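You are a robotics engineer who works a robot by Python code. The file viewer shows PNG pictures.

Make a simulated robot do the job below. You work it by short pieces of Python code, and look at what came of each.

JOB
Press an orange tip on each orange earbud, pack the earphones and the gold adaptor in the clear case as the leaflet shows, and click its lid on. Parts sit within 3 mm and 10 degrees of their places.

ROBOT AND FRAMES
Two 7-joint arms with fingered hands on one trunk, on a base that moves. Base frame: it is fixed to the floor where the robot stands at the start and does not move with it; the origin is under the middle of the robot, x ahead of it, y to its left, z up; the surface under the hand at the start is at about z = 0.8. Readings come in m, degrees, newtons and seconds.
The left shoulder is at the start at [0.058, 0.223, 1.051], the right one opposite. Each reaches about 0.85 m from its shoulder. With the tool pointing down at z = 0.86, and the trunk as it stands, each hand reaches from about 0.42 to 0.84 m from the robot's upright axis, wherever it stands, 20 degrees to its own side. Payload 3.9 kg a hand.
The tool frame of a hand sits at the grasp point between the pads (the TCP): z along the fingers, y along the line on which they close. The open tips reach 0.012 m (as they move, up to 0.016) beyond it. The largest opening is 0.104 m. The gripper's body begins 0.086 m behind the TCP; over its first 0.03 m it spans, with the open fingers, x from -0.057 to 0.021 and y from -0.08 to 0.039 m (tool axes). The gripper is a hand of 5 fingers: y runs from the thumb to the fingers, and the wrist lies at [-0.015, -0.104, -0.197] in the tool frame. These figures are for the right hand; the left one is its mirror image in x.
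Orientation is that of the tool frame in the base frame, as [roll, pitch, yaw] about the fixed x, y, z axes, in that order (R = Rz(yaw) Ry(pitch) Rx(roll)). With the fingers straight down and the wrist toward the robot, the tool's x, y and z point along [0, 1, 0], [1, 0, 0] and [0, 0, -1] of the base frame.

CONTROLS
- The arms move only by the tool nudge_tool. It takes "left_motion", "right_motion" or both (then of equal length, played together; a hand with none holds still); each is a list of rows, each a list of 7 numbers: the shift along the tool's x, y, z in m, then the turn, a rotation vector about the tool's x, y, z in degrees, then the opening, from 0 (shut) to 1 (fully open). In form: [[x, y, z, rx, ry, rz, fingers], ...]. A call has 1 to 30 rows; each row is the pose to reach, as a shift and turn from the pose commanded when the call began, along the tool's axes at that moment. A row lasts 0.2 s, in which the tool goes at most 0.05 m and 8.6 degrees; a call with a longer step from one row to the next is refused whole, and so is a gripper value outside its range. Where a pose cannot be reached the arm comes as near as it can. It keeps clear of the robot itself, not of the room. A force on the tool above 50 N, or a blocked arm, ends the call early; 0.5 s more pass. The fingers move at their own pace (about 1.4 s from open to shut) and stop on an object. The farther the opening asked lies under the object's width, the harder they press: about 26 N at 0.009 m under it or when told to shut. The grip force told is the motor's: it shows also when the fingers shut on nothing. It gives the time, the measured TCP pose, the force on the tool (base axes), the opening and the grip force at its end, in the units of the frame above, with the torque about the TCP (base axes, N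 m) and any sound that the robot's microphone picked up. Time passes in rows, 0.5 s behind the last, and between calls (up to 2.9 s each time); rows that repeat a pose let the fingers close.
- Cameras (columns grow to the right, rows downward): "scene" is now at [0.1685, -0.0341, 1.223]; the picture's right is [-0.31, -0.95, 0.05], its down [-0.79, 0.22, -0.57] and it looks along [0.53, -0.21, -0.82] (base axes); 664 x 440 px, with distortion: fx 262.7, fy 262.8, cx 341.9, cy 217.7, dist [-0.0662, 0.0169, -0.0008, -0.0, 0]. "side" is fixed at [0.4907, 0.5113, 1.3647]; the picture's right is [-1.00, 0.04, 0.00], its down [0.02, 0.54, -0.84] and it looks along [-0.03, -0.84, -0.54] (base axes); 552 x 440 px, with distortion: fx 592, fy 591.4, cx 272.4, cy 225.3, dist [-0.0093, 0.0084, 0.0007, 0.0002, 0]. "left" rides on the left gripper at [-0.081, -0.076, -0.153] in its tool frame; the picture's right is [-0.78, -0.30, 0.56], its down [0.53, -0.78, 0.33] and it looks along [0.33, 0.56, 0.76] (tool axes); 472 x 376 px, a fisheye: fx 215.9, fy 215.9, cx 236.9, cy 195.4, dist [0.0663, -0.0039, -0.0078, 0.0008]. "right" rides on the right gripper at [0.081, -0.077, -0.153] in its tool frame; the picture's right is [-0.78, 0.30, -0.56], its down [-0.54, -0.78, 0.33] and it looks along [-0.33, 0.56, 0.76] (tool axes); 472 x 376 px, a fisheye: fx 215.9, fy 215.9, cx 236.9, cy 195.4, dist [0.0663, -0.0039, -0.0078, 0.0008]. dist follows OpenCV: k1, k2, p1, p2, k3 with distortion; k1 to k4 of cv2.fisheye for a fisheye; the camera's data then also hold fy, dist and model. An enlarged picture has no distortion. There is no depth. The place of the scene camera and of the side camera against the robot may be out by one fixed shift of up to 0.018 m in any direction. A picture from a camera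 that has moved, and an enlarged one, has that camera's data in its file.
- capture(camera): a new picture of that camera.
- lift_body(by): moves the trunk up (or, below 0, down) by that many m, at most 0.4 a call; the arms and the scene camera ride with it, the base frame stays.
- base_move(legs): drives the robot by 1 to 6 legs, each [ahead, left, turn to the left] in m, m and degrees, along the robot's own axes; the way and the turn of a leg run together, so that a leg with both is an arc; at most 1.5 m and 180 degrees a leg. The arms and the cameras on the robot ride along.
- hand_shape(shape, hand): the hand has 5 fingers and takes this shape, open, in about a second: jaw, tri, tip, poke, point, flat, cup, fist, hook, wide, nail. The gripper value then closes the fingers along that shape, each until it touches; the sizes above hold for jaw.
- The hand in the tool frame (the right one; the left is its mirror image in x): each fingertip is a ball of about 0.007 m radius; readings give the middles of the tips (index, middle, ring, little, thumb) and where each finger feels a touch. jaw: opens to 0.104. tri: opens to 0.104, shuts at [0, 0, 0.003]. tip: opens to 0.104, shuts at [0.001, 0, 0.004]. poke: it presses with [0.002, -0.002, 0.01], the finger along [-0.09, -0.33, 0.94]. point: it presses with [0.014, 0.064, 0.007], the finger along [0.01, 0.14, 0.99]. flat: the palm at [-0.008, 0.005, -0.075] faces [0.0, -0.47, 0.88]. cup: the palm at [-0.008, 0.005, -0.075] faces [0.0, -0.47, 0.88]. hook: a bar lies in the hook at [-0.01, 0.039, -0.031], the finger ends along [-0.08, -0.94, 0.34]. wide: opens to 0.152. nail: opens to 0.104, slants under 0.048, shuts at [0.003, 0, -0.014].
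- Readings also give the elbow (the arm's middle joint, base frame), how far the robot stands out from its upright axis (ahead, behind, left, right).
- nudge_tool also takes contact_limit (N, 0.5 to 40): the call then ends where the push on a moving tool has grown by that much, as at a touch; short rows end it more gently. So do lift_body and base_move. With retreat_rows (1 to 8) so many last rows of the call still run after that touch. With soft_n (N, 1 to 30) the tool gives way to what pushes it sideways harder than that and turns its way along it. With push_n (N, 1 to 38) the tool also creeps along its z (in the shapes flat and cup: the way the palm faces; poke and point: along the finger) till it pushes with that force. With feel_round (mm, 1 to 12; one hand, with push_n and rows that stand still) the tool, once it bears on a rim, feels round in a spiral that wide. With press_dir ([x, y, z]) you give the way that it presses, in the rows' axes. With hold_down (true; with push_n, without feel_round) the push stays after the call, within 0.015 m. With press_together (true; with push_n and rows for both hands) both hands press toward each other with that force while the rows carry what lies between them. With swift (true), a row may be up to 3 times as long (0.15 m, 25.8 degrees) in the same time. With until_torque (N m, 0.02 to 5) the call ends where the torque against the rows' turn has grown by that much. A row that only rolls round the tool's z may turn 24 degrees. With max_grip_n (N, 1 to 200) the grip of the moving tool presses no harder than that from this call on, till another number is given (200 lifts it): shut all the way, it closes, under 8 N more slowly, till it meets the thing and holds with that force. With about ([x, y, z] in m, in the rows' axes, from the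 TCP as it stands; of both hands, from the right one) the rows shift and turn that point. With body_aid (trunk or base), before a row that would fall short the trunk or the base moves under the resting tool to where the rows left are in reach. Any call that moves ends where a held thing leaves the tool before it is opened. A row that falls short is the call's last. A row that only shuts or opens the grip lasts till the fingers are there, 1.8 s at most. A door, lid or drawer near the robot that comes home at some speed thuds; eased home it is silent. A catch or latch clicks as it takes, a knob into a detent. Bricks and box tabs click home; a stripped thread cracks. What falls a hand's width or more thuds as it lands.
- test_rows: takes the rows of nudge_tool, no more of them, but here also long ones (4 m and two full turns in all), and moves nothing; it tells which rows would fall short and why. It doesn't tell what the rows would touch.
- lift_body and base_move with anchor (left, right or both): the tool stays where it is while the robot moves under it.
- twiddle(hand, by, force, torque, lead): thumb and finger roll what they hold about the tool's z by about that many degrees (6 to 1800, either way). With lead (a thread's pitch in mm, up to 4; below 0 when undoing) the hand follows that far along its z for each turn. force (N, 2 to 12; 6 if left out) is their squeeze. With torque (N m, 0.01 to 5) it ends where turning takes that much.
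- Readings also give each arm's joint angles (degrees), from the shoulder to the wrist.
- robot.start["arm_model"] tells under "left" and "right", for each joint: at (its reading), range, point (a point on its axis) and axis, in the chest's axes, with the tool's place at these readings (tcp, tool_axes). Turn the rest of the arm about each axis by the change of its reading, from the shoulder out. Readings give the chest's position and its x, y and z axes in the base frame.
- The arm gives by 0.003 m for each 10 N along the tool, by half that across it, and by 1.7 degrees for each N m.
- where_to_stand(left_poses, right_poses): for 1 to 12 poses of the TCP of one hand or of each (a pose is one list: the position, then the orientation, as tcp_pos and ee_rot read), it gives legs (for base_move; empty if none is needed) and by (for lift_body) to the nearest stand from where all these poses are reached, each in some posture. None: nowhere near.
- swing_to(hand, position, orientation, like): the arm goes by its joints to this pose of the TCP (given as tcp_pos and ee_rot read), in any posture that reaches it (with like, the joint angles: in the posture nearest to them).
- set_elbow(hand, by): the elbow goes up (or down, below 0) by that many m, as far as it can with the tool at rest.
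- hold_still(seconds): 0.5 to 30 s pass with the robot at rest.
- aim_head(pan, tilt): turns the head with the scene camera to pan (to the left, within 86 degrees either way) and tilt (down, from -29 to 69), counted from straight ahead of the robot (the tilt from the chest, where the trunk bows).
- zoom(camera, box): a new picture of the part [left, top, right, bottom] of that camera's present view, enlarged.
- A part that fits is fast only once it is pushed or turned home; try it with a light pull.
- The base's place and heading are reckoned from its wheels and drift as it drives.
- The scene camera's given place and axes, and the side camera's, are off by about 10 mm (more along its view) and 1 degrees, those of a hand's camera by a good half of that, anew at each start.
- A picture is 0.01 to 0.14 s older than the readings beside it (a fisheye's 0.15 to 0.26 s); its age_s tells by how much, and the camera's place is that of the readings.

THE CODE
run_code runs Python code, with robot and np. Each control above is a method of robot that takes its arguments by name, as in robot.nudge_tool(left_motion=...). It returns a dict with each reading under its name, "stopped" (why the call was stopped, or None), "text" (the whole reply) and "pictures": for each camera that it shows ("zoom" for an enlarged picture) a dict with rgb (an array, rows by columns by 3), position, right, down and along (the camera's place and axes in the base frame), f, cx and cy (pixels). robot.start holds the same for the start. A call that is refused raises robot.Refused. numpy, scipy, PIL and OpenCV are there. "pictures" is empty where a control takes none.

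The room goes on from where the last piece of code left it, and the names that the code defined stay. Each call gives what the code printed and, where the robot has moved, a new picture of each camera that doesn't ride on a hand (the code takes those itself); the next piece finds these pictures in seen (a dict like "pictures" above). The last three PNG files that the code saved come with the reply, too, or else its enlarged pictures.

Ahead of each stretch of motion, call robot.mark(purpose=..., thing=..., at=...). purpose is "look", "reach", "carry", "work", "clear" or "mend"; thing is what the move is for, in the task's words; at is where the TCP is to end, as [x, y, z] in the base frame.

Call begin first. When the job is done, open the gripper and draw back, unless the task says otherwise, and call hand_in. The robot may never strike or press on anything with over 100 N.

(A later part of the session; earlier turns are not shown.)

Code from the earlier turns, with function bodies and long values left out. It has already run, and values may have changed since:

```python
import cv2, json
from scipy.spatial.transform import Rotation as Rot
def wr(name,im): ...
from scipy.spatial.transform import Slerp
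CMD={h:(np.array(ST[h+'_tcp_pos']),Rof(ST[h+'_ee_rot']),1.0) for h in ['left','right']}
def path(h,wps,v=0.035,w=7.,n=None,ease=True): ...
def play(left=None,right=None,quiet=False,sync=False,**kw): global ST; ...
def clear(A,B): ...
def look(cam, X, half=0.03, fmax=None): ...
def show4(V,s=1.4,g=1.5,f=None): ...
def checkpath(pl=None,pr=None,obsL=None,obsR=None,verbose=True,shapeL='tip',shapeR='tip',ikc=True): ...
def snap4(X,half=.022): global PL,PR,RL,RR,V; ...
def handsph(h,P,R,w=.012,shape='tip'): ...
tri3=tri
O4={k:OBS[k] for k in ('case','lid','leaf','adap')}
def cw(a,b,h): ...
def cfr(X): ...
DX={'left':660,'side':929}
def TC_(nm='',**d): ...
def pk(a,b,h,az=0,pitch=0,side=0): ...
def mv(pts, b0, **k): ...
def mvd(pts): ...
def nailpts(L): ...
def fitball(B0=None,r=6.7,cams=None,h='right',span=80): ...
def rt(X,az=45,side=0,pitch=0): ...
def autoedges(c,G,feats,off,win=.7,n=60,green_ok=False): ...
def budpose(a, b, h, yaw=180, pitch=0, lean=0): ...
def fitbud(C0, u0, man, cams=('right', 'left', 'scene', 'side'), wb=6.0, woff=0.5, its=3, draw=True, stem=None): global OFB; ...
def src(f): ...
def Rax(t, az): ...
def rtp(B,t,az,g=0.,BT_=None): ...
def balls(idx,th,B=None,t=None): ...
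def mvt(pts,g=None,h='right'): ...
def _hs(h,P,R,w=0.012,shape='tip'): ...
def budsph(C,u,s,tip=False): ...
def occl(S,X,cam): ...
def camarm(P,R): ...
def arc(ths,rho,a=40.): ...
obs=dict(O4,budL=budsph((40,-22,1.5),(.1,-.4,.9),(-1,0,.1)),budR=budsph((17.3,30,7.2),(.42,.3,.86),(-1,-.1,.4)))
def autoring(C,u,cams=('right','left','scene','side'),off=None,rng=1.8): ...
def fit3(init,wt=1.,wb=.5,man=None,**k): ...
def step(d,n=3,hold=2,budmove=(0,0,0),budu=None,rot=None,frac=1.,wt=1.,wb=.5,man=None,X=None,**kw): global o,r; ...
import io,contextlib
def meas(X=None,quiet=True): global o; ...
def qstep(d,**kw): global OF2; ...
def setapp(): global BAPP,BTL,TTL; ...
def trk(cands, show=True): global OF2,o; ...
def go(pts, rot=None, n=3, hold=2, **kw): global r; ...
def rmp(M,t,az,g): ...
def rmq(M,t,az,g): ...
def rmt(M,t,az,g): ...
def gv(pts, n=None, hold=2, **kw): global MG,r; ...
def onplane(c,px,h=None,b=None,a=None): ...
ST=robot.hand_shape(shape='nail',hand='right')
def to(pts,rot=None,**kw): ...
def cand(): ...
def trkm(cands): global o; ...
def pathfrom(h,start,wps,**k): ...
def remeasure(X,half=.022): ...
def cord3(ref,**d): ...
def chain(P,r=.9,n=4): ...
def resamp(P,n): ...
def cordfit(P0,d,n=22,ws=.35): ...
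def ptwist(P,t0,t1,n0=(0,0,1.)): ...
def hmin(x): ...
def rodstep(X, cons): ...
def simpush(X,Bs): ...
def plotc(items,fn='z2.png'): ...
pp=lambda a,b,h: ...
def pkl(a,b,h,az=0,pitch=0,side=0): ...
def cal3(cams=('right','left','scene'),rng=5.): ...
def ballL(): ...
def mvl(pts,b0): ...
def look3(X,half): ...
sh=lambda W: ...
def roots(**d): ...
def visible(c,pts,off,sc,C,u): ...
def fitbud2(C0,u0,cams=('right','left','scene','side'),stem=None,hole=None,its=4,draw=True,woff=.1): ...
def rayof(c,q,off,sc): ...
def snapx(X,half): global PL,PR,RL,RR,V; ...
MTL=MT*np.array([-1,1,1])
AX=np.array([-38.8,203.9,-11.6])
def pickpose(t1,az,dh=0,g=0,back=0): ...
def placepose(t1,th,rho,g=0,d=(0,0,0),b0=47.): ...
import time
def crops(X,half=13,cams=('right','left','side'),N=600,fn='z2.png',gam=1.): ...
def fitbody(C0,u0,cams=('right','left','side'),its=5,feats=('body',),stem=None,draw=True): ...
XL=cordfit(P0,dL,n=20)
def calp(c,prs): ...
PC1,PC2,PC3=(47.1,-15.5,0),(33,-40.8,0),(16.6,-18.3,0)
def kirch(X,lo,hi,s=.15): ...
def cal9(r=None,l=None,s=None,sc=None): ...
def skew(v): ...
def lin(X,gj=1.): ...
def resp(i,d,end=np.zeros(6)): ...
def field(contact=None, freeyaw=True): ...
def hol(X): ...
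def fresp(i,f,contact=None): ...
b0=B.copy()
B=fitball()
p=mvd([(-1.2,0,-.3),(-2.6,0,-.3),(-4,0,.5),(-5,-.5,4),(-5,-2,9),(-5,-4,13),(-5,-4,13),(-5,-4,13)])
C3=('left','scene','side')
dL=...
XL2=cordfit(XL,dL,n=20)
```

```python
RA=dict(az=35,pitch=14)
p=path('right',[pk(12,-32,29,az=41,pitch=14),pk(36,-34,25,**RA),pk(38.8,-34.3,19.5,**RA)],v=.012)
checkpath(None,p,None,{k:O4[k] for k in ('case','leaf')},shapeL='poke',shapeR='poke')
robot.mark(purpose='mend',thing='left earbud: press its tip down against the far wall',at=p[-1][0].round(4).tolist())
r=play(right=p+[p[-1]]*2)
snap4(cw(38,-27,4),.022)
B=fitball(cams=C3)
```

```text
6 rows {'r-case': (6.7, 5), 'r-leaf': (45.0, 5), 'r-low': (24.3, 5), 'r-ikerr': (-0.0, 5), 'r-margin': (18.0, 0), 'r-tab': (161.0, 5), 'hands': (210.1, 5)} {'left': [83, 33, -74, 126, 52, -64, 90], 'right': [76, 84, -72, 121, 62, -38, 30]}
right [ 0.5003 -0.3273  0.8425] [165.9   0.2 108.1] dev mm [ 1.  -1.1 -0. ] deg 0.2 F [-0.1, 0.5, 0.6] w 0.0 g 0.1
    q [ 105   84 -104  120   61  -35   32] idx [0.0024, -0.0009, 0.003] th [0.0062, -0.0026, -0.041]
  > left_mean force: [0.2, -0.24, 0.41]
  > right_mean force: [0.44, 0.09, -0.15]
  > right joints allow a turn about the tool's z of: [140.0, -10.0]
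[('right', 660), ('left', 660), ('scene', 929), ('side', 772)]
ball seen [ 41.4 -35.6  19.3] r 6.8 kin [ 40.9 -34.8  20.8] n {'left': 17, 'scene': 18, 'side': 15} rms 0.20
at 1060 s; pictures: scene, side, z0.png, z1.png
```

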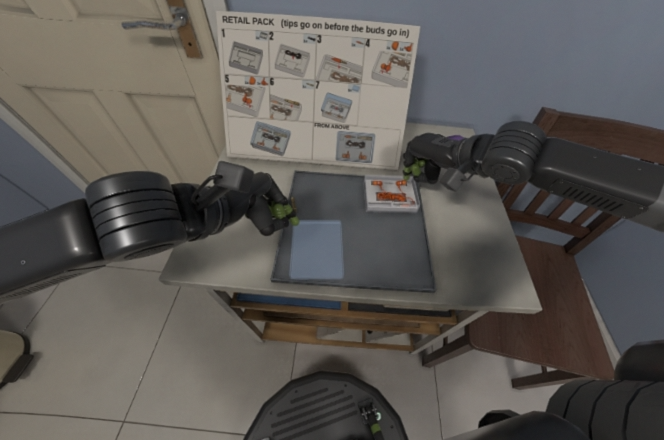

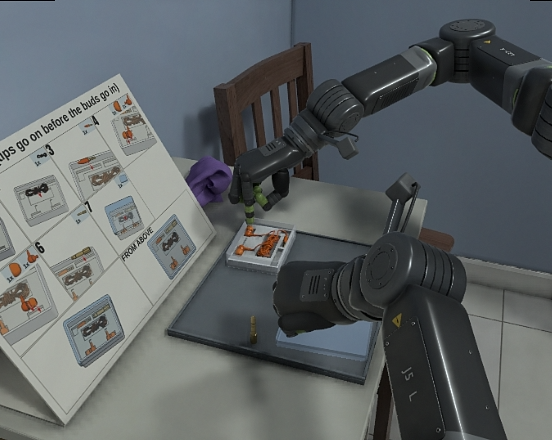

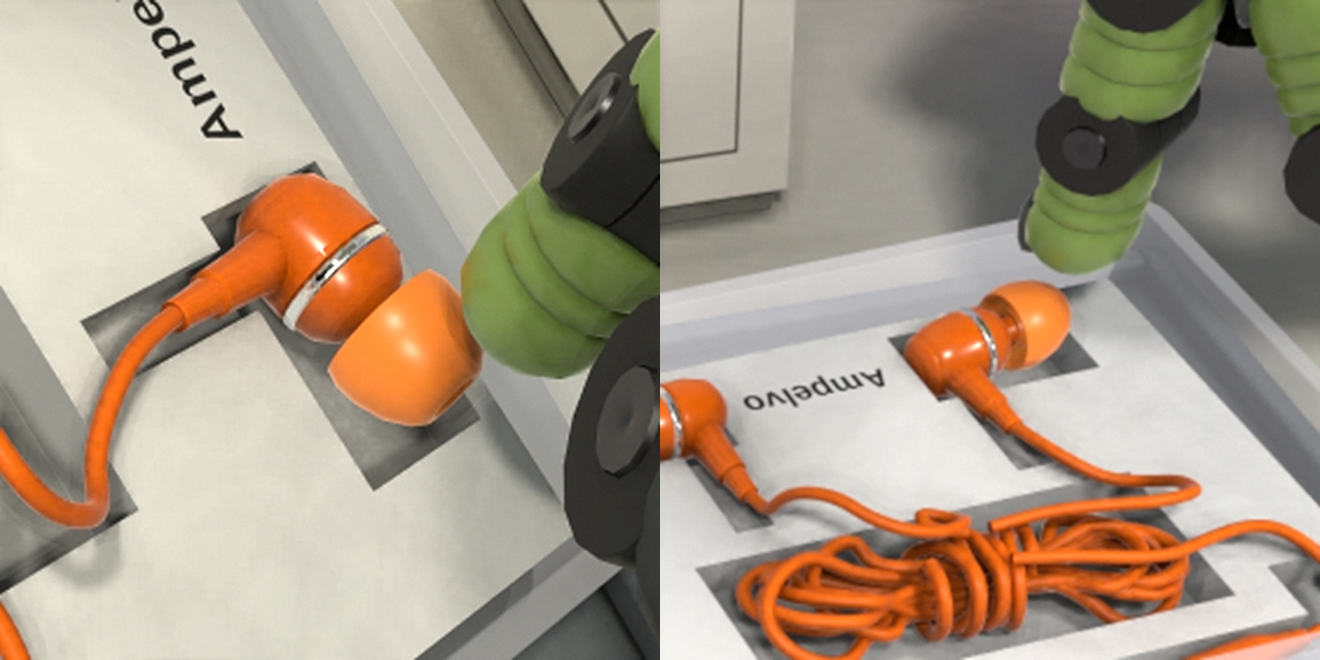

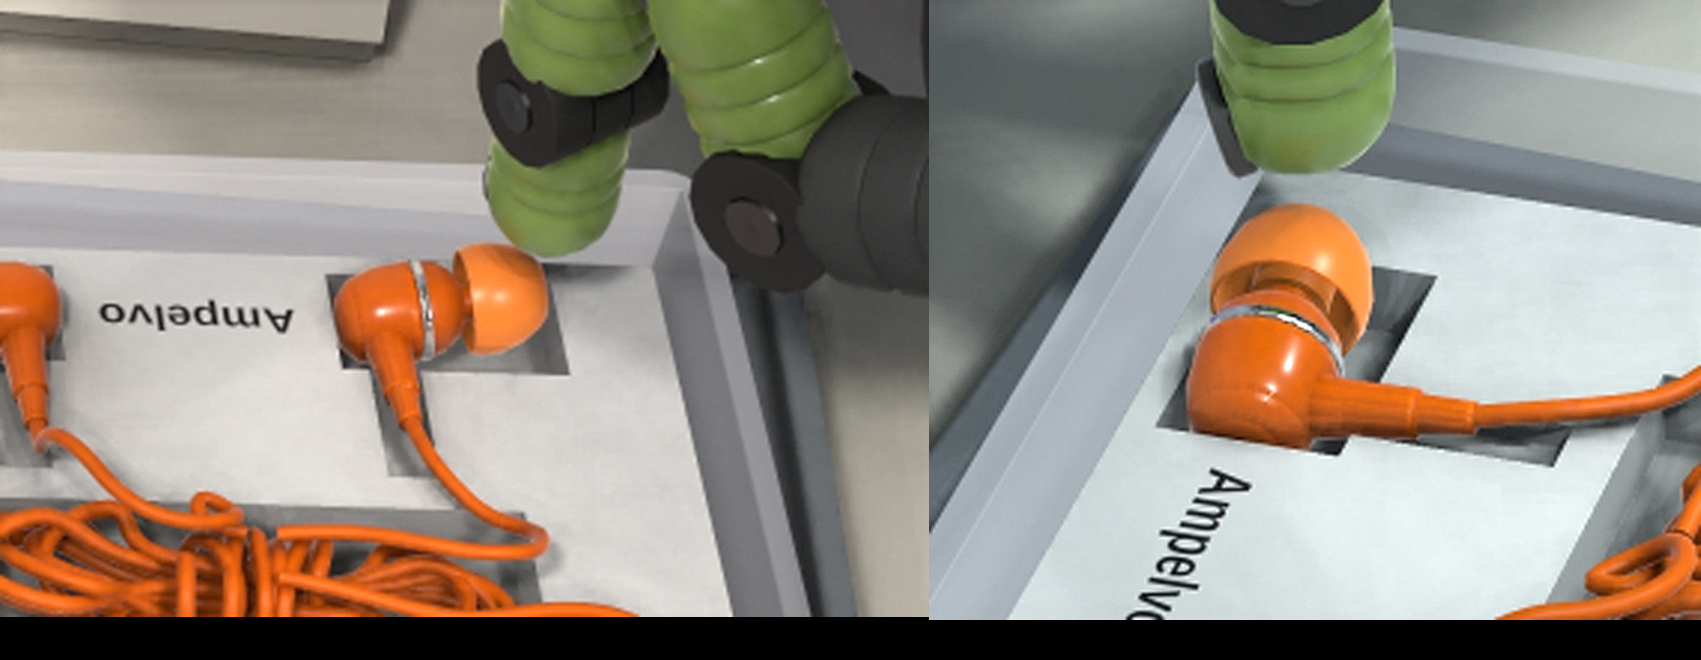

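```python
b0=B.copy()
p=mv([(41.3,-35.6,17.5),(41.3,-35.6,16),(41.3,-35.7,14.8),(41.3,-35.8,13.8),(41.3,-35.9,13),(41.3,-35.9,12.4),(41.3,-35.9,12.4),(41.3,-35.9,12.4)],b0)
robot.mark(purpose='mend',thing='left earbud: press its tip down against the far wall',at=p[-1][0].round(4).tolist())
r=play(right=p,contact_limit=3.)
with contextlib.redirect_stdout(io.StringIO()): snap4(cw(38,-27,4),.022)
B=fitball((41.3,-35.9,12.4),cams=C3)
imp=np.hstack(crops(cw(36,-27,1),half=18,cams=('right','left','scene','side'),N=450))
print(ST['right_touch'] if 'right_touch' in ST else 'no touch')
wr('z2.png',imp)
```

```text
right [ 0.5001 -0.3267  0.8359] [165.9   0.2 108.1] dev mm [ 1.  -0.2  0.2] deg 0.2 F [0.3, -0.2, 0.0] w 0.0 g 0.0
    q [ 104   84 -104  120   59  -34   34] idx [0.0024, -0.0009, 0.003] th [0.0062, -0.0026, -0.041]
  > left_mean force: [0.34, -0.18, 0.18]
  > right_mean force: [-0.05, 0.09, -0.08]
  > right joints allow a turn about the tool's z of: [140.0, 0.0]
ball seen [ 40.6 -34.9  12.6] r 6.7 kin [ 39.7 -34.3  13.6] n {'left': 7, 'scene': 4, 'side': 8} rms 0.07
no touch
at 1062 s; pictures: scene, side, z0.png, z1.png, z2.png
```

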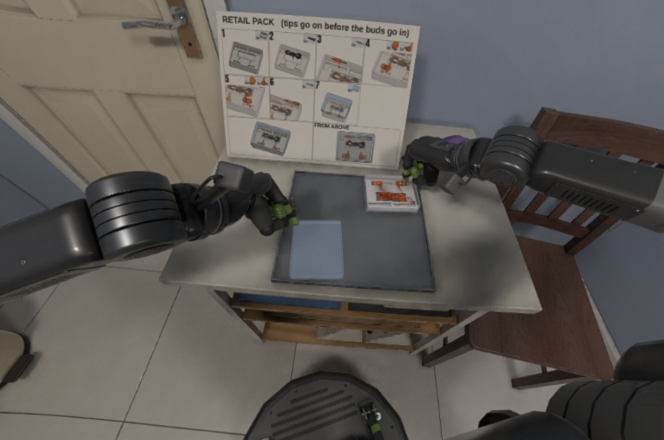

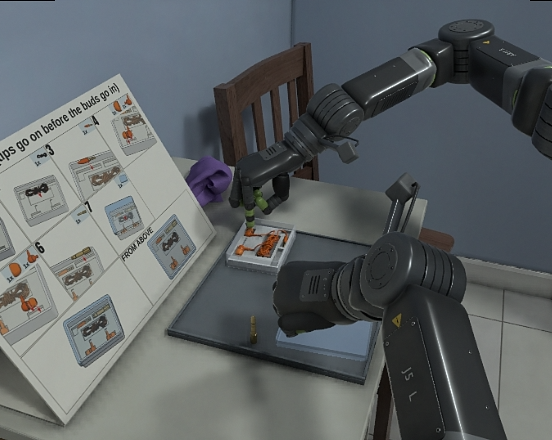

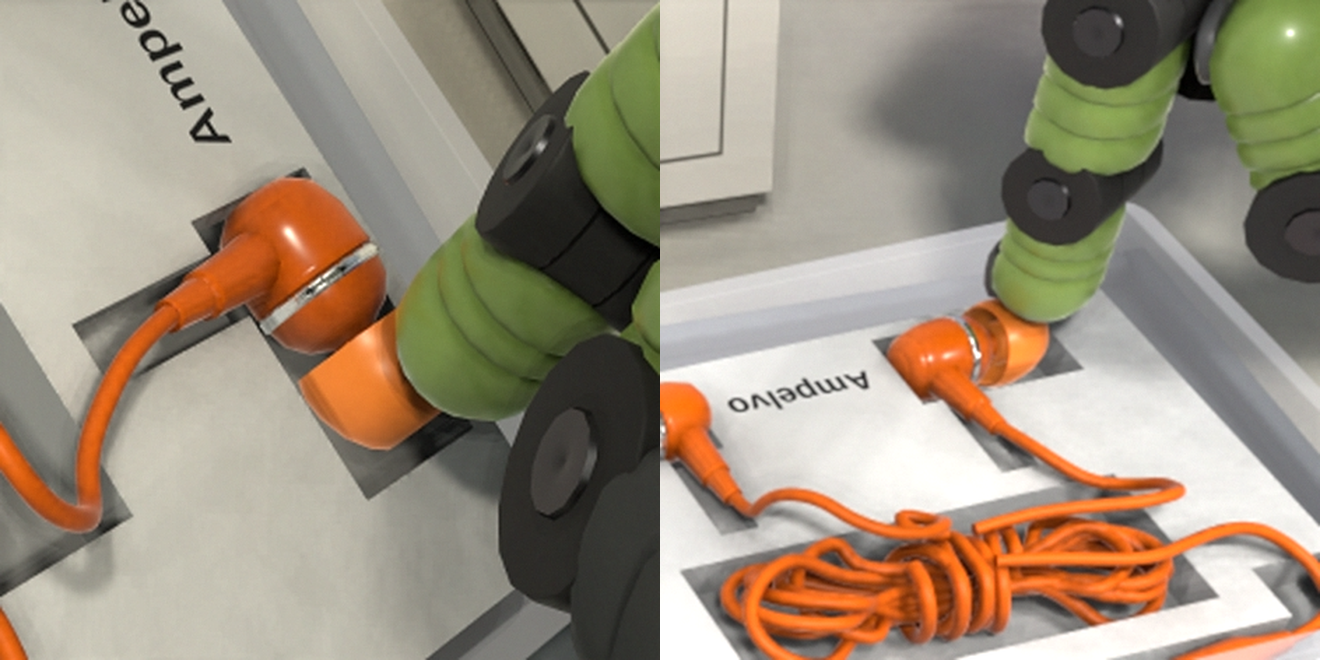

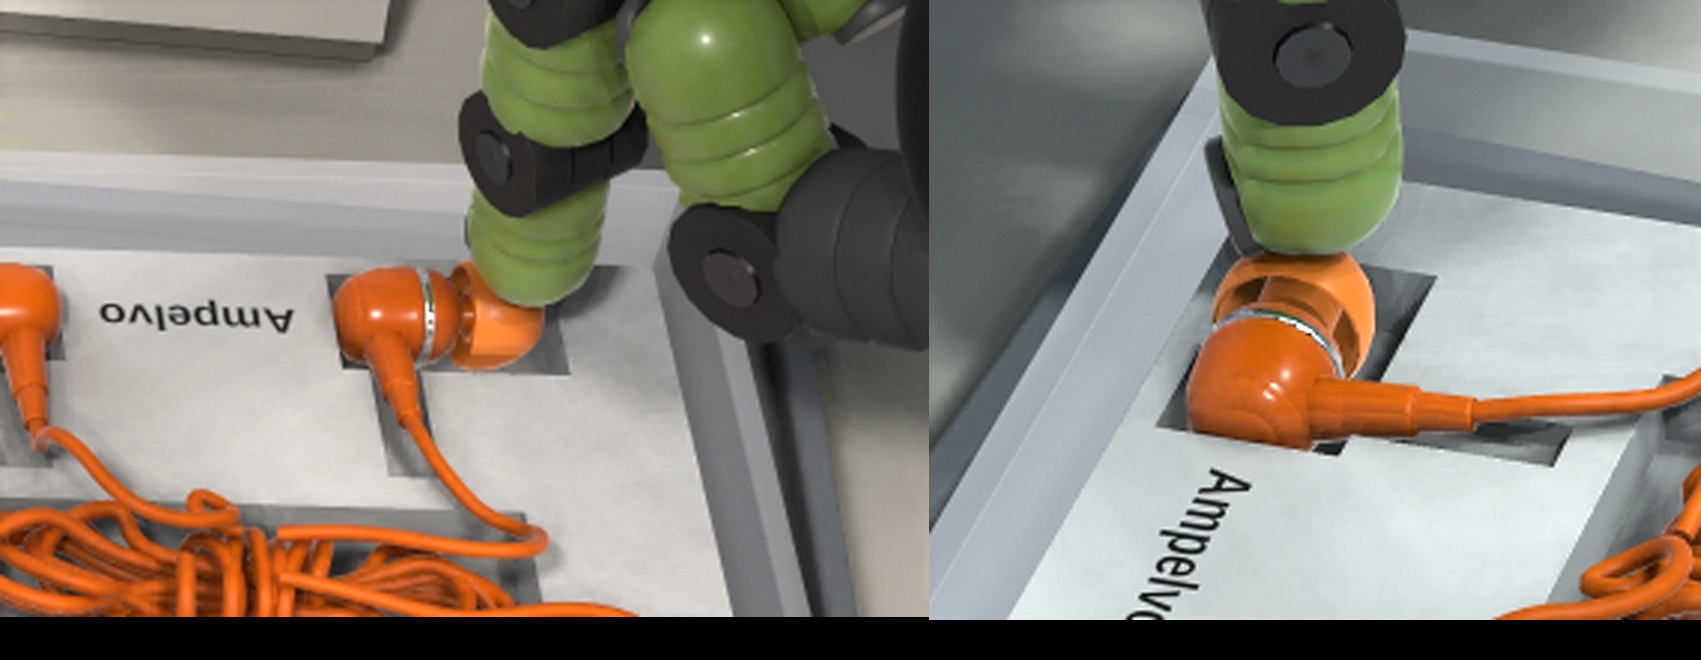

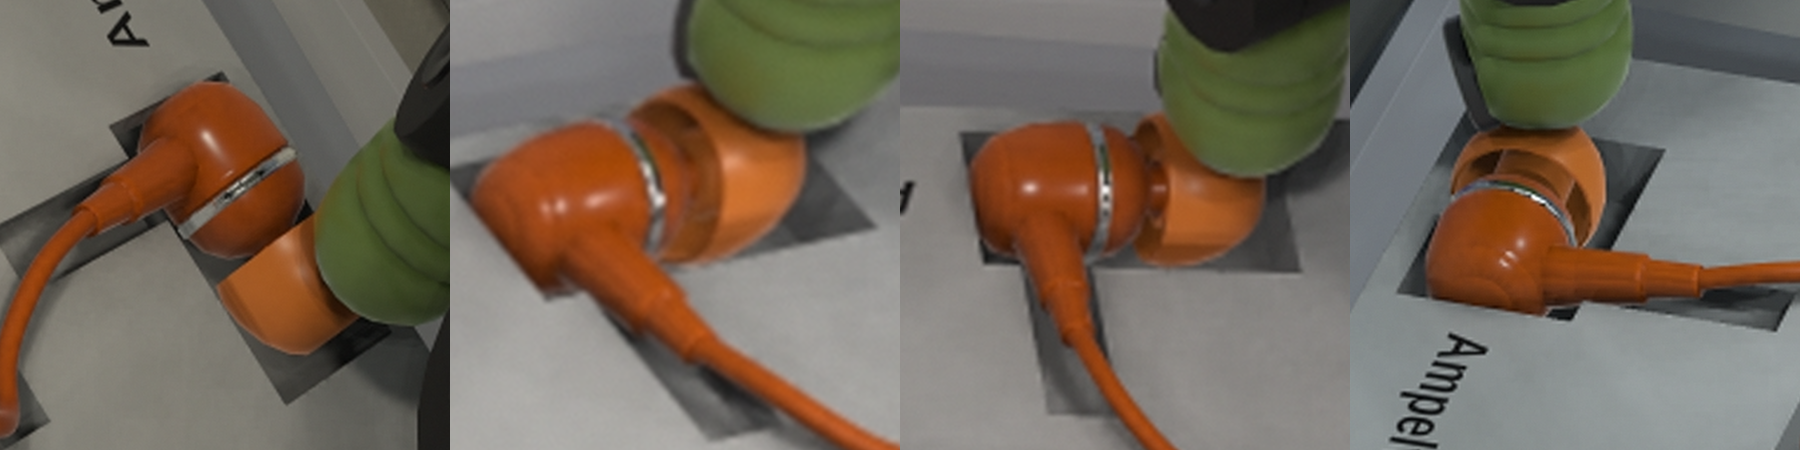

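```python
p=mvd([(.2,0,-.5),(.4,0,-.9),(.4,0,-.9),(.4,0,-.9),(.4,0,-.9),(.4,-.1,-.4),(.4,-.2,.1),(.4,-.2,.6),(.4,-.2,1.2),(.3,-.2,1.9),(.2,-.2,2.8),(0,-.2,4),(0,-.5,6),(0,-1,8.5),(0,-1,8.5),(0,-1,8.5)])
r=play(right=p)
snap4(cw(38,-27,4),.022)
CL,uL=fitbody((41,-22.6,0),(.03,-1,.12),cams=('scene','side'),feats=('body','sil'))
```

```text
right [ 0.4989 -0.328   0.8437] [165.8   0.2 108.1] dev mm [ 0.1 -0.5 -0.5] deg 0.3 F [0.4, -0.2, 0.5] w 0.0 g 0.1
    q [ 104   85 -103  121   61  -35   32] idx [0.0018, 0.0013, 0.0026] th [0.0062, -0.0026, -0.041]
  > left_mean force: [-0.34, -0.09, -0.26]
  > right_mean force: [0.03, 0.29, -0.27]
  > right joints allow a turn about the tool's z of: [140.0, -10.0]
[('right', 660), ('left', 660), ('scene', 929), ('side', 772)]
n {'scene': (65, 22), 'side': (54, 25)} scale 0.5% tip gap 0.34 doff [-0.   0.1 -0.  -0.1]
bud [ 40.8 -22.6  -0.4] elev 8.7 yaw 2.0 dome centre [ 41.2 -32.2   1. ]
at 1066 s; pictures: scene, side, z0.png, z1.png, z2.png
```

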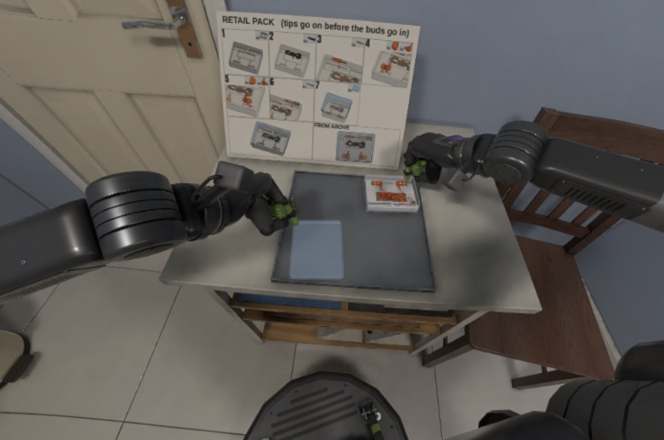

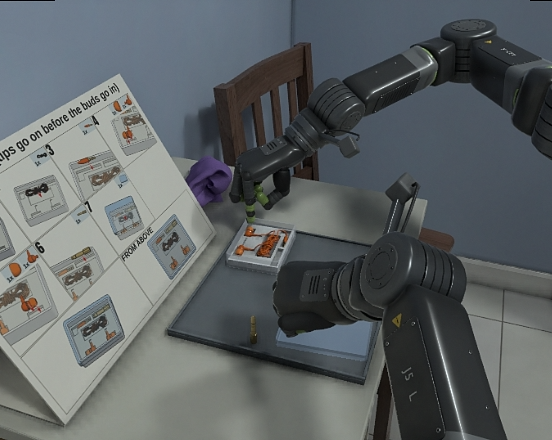

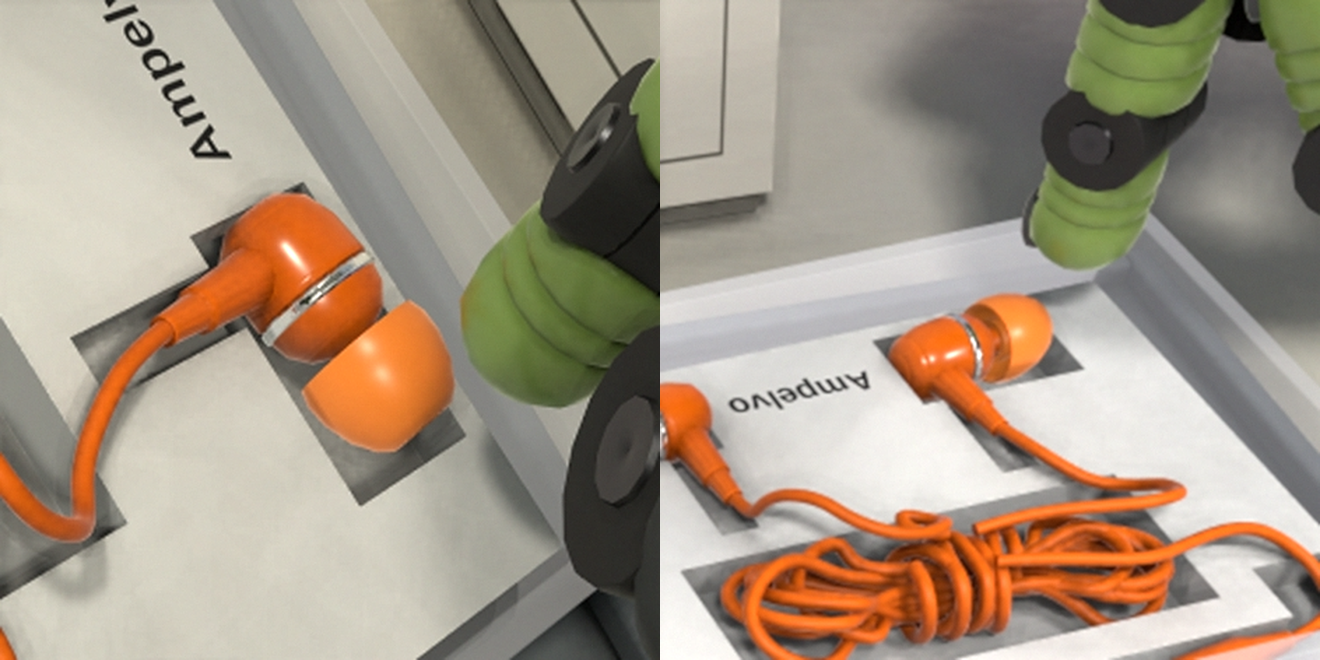

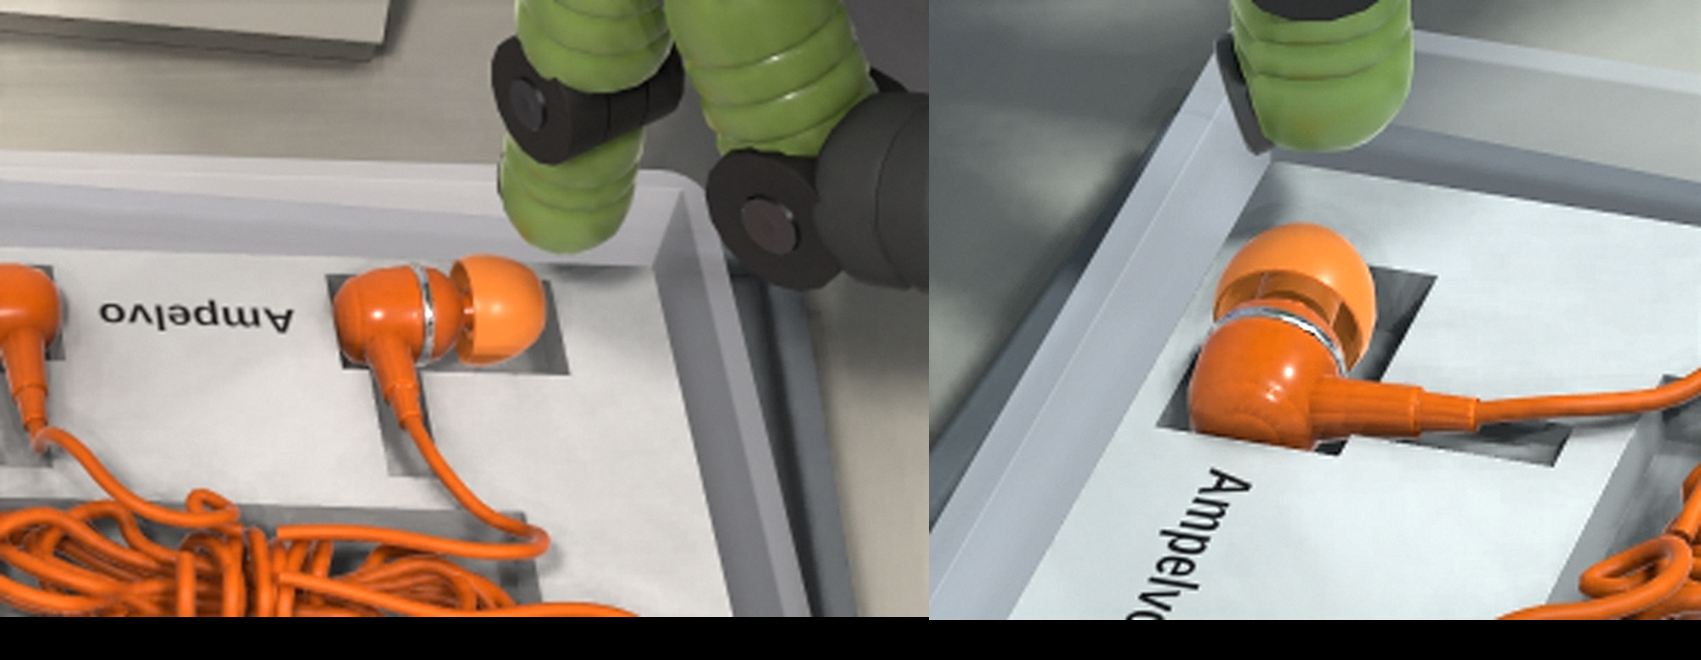

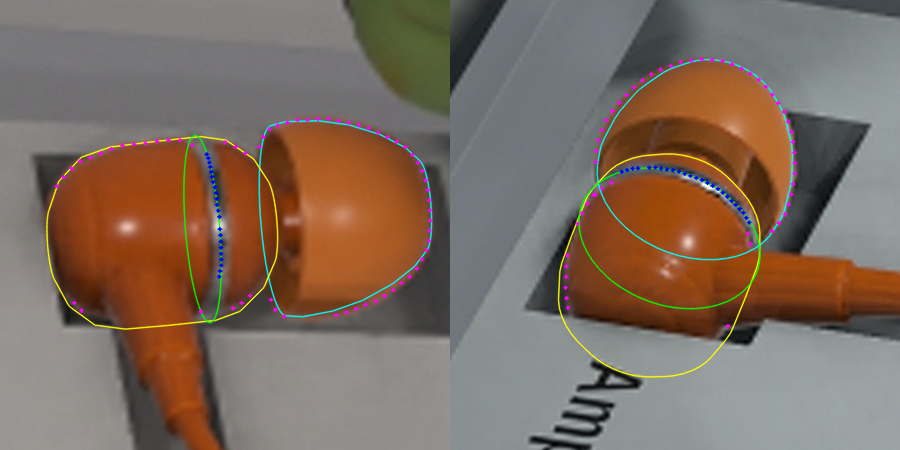

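```python
cal9([(303,183),(361,505),(72,337)],[(873,340),(1083,370),(1003,471)],[(1156,426),(1437,276),(1554,465)],[(326,274),(569,375),(388,476)])
C4=('right','left','scene','side')
CL,uL=fitbody((40.8,-22.6,-.4),(.03,-1,.14),cams=C4,feats=('body','sil'),stem=dict(right=(163,333),left=(1001,426),scene=(410,421),side=(1479,415)))
fitbody((40.8,-22.6,-.4),(.03,-1,.14),cams=C4,feats=('body',),draw=False)
B=fitball(cams=C4)
```

```text
right [[0.1, -1.1], [-0.1, -1.1], [0.4, -1.5]] was [ 1.  -2.4]
left [[1.7, 0.1], [1.7, 0.5], [1.4, -0.2]] was [1.4911 0.1478]
side [[0.3, 0.1], [0.6, 0.2], [0.0, 0.0]] was [0.3804 0.201 ]
scene [[-0.8, 0.1], [-0.9, 0.4], [-1.1, -0.2]] was [-0.925  -0.1684]
n {'right': (74, 22), 'left': (57, 24), 'scene': (67, 22), 'side': (52, 25)} scale 1.0% tip gap 0.48 doff [-0.  0. -0.  0.  0. -0.  0. -0.]
bud [ 40.9 -22.5  -0.4] elev 8.2 yaw 2.1 dome centre [ 41.3 -32.1   1. ]
stem end [ 23.6 -21.3   1.6] [ 0.1 -0.1 -0.1  0.2  0.1  0.  -0.  -0.2]
stem elev 7.5 total angle off 11.3
n {'right': (28, 23), 'left': (16, 25), 'scene': (22, 21), 'side': (15, 24)} scale -2.0% tip gap 0.00 doff [ 0.   0.  -0.   0.   0.  -0.1  0.  -0. ]
bud [ 40.8 -22.5  -0.2] elev 6.9 yaw 2.6 dome centre [ 41.3 -32.1   1. ]
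ball seen [ 40.2 -36.7  20.8] r 6.7 kin [ 38.9 -36.3  21. ] n {'right': 19, 'left': 17, 'scene': 21, 'side': 15} rms 0.18
at 1066 s; pictures: z2.png
```

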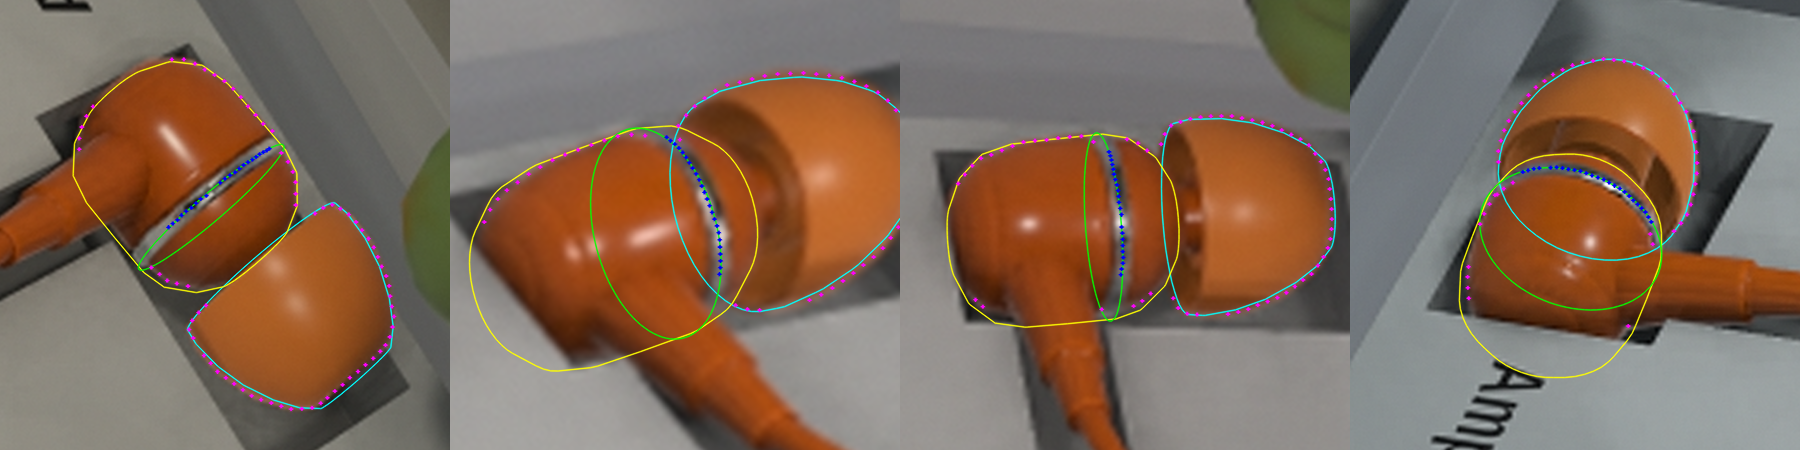

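```python
print(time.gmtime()[3:6])
AXW=np.array([0.497,-0.074,0.8086]);print('AX world by old numbers',cw(*AX))
ims=[];W={}
for c in ('left','scene','side'):
    try: W[c]=look(c,cw(AX[0],AX[1],12),.04);ims.append(cv2.resize(W[c]['rgb'],(600,int(600*W[c]['rgb'].shape[0]/W[c]['rgb'].shape[1])))[:600])
    except Exception as e: print(c,e)
H=max(i.shape[0] for i in ims);wr('z2.png',np.hstack([np.pad(i,((0,H-i.shape[0]),(0,0),(0,0))) for i in ims]))
print({c:W[c]['rgb'].shape for c in W})
P,R,g=CMD['left'];S=handsph('left',P,R,.106,'tip');print('open at park',{k:clear(S,o)[0] for k,o in O4.items()})
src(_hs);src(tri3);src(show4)
```

```text
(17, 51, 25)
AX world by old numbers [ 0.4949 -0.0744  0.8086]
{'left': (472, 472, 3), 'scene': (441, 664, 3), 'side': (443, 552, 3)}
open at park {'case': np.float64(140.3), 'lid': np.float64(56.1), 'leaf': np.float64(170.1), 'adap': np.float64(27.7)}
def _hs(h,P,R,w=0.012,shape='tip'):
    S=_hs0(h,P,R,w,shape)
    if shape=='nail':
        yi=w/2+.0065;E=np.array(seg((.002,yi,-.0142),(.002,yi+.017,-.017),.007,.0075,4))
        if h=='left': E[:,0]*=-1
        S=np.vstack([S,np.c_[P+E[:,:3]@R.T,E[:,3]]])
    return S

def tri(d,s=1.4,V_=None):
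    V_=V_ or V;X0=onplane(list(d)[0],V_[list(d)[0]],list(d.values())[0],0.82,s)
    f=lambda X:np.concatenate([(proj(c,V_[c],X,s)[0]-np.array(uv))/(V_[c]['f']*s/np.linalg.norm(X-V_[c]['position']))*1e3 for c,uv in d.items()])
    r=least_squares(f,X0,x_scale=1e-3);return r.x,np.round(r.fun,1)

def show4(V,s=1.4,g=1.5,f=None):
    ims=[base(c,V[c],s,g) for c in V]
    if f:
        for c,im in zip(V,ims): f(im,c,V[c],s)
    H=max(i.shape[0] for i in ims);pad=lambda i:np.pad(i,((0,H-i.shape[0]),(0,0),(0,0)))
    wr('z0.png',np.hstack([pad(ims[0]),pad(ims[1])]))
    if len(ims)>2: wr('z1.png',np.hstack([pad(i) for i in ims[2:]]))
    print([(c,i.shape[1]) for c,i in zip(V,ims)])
at 1066 s; pictures: z2.png
```

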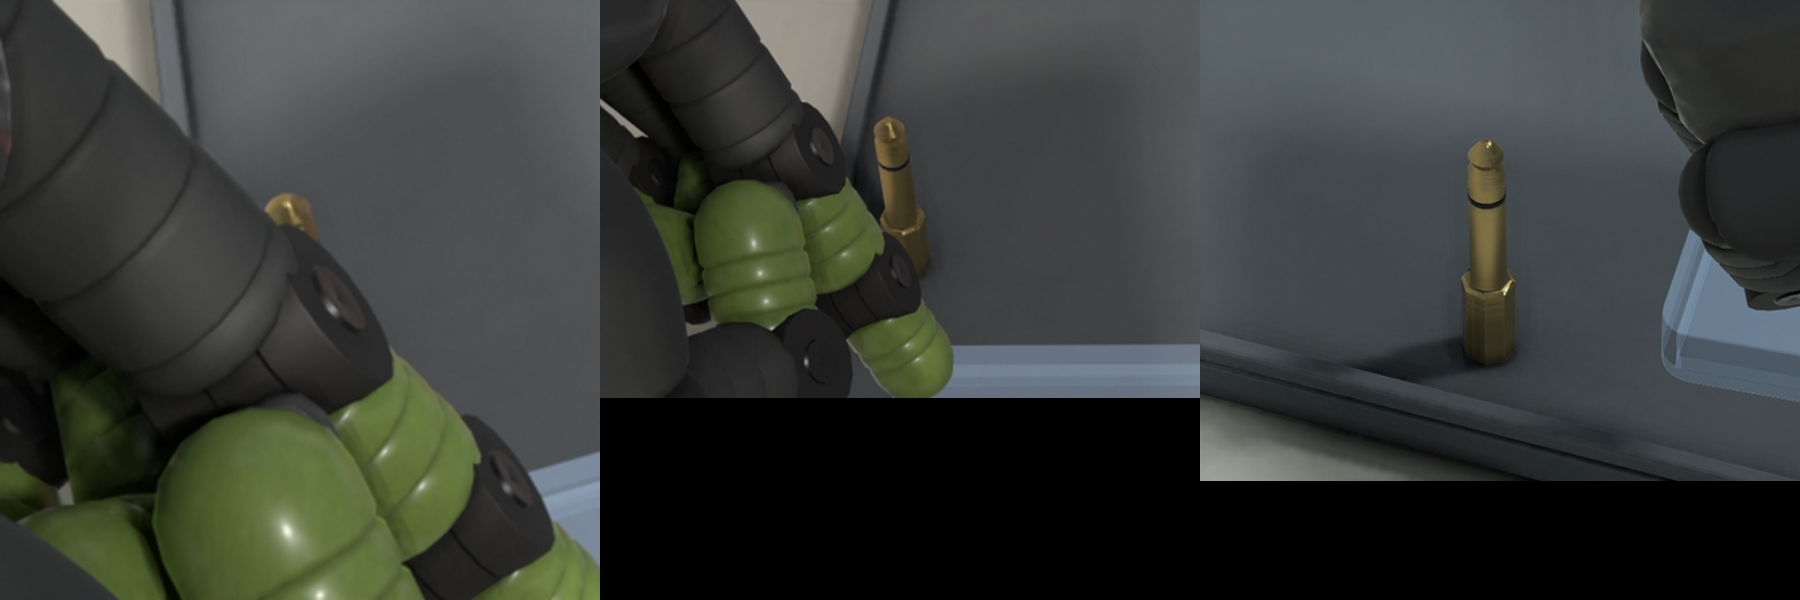

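```python
V=dict(W);
def rawT(nm,**d): return TC_(nm,**{c:np.array(p)*1.4+[DX.get(c,0),0] for c,p in d.items()})
Xa=rawT('apex',scene=(290*664/600,120*664/600),side=(287*552/600,142*552/600),left=(288*472/600,198*472/600))
print(Xa,cfr(AXW))
Xa2=rawT('apex',scene=(290*664/600,120*664/600),side=(287*552/600,142*552/600))
AX=np.r_[cfr(AXW)[:2],-11.6]
keep=CMD['left'];CMD['left']=(keep[0],keep[1],1.)
T1,AZ=55,-25
pre=pickpose(T1,AZ,0,.26,back=32)
p1=path('left',[(pre[0]+[-.012,.012,.022],Slerp([0,1],Rot.from_matrix([keep[1],pre[1]]))(.6).as_matrix(),.55),pre],v=.02)
checkpath(p1,None,O4,None,shapeR='poke')
p2=pathfrom('left',pre,[pickpose(T1,AZ,0,.26)],v=.008);checkpath(p2,None,O4,None,shapeR='poke')
g=pickpose(T1,AZ,0,.03)
for th in (42,38):
  for rho in (0,-15):
    pl_=placepose(T1,th,rho,.06);up=placepose(T1,th+8,rho,.06,d=(0,6,26))
    mid=(cw(-30,130,55)-Slerp([0,1],Rot.from_matrix([g[1],up[1]]))(.45).as_matrix()@MTL,Slerp([0,1],Rot.from_matrix([g[1],up[1]]))(.45).as_matrix(),.06)
    p3=pathfrom('left',g,[pickpose(T1,AZ,14,.06),mid,up,pl_],v=.02);print(th,rho);checkpath(p3,None,{k:obs[k] if k not in O4 else O4[k] for k in ('case','lid','leaf','budR')},None,shapeR='poke')
CMD['left']=keep
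```

```text
apex [-36.9 204.2  33.8] [-0.2  0.6  0.   0.   0.  -0.6]
[ 0.4968 -0.0746  0.8541] [-36.9 204.9 -11.6]
apex [-36.7 204.2  34. ] [-0.1  0.3 -0.2 -0.2]
8 rows {'l-case': (148.4, 0), 'l-lid': (58.1, 0), 'l-leaf': (88.9, 7), 'l-adap': (20.7, 0), 'l-low': (39.5, 7), 'l-ikerr': (-0.0, 7), 'l-margin': (23.1, 0), 'l-tab': (84.0, 7), 'hands': (226.5, 0)} {'left': [66, 21, -50, 79, 100, -64, 15], 'right': [104, 85, -103, 121, 61, -35, 32]}
5 rows {'l-case': (131.4, 4), 'l-lid': (31.1, 4), 'l-leaf': (87.2, 4), 'l-adap': (9.0, 4), 'l-low': (21.1, 4), 'l-ikerr': (-0.0, 4), 'l-margin': (42.4, 4), 'l-tab': (62.0, 4), 'hands': (214.7, 4)} {'left': [63, 19, -50, 82, 96, -62, 17], 'right': [104, 85, -103, 121, 61, -35, 32]}
42 0
13 rows {'l-case': (1.4, 12), 'l-lid': (43.9, 0), 'l-leaf': (94.9, 0), 'l-budR': (28.5, 12), 'l-low': (25.7, 12), 'l-ikerr': (-0.0, 12), 'l-margin': (7.7, 12), 'l-tab': (71.0, 0), 'hands': (-16.5, 12)} {'left': [98, -15, -91, 78, 53, -75, 83], 'right': [104, 85, -103, 121, 61, -35, 32]}
42 -15
13 rows {'l-case': (3.3, 12), 'l-lid': (43.9, 0), 'l-leaf': (86.5, 12), 'l-budR': (27.4, 12), 'l-low': (23.2, 12), 'l-ikerr': (-0.0, 12), 'l-margin': (6.6, 12), 'l-tab': (71.0, 0), 'hands': (5.0, 12)} {'left': [100, -16, -90, 67, 72, -70, 63], 'right': [104, 85, -103, 121, 61, -35, 32]}
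38 0
13 rows {'l-case': (-0.3, 12), 'l-lid': (43.9, 0), 'l-leaf': (94.1, 12), 'l-budR': (27.5, 12), 'l-low': (23.9, 12), 'l-ikerr': (-0.0, 12), 'l-margin': (4.9, 12), 'l-tab': (71.0, 0), 'hands': (-19.1, 12)} {'left': [98, -18, -91, 75, 53, -78, 81], 'right': [104, 85, -103, 121, 61, -35, 32]}
38 -15
13 rows {'l-case': (1.6, 12), 'l-lid': (43.9, 0), 'l-leaf': (85.2, 12), 'l-budR': (26.3, 12), 'l-low': (21.3, 12), 'l-ikerr': (-0.0, 12), 'l-margin': (3.6, 12), 'l-tab': (71.0, 0), 'hands': (0.6, 12)} {'left': [100, -19, -90, 63, 71, -73, 61], 'right': [104, 85, -103, 121, 61, -35, 32]}
at 1066 s; pictures: none, as the robot has not moved
```

```python
AX=np.array([-36.8,204.4,-11.6]);pre=pickpose(T1,AZ,0,.26,back=22)
robot.mark(purpose='reach',thing='gold adaptor',at=pickpose(T1,AZ)[0].round(4).tolist())
ST=robot.hand_shape(shape='tip',hand='left');CMD['left']=(CMD['left'][0],CMD['left'][1],1.)
keep=CMD['left']
p1=path('left',[(pre[0]+[-.010,.016,.026],Slerp([0,1],Rot.from_matrix([keep[1],pre[1]]))(.6).as_matrix(),.55),pre],v=.02)
w=checkpath(p1,None,O4,None,shapeR='poke')
r=play(left=p1+[p1[-1]]*3)
V={c:look(c,cw(AX[0],AX[1]+6,22),.035) for c in ('left','scene','side')};show4(V)
print(r['left_fingertips'])
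```

```text
8 rows {'l-case': (147.6, 0), 'l-lid': (52.5, 7), 'l-leaf': (88.3, 7), 'l-adap': (15.4, 7), 'l-low': (33.7, 7), 'l-ikerr': (-0.0, 7), 'l-margin': (23.2, 0), 'l-tab': (78.0, 7), 'hands': (225.8, 7)} {'left': [65, 21, -51, 80, 99, -63, 16], 'right': [104, 85, -103, 121, 61, -35, 32]}
left [ 0.5126 -0.0595  0.8586] [-179.8   55.1   48.2] dev mm [ 0.6  1.6 -0.9] deg 0.2 F [0.5, 0.1, 0.7] w 0.0267 g 0.1
    q [ 73  26 -64  81 111 -54  13] idx [0.0005, 0.0202, 0.0044] th [0.0, -0.0219, 0.0034]
  > left_mean force: [0.23, -0.07, 0.05]
  > right_mean force: [-0.1, -0.2, 0.14]
  > left joints allow a turn about the tool's z of: [70.0, -130.0]
[('left', 660), ('scene', 929), ('side', 772)]
[[0.0005, 0.0202, 0.0044], [0.0094, -0.0043, -0.0466], [0.0249, -0.0064, -0.0553], [0.0376, -0.0079, -0.0625], [0.0, -0.0219, 0.0034]]
at 1069 s; pictures: scene, side, z0.png, z1.png
```

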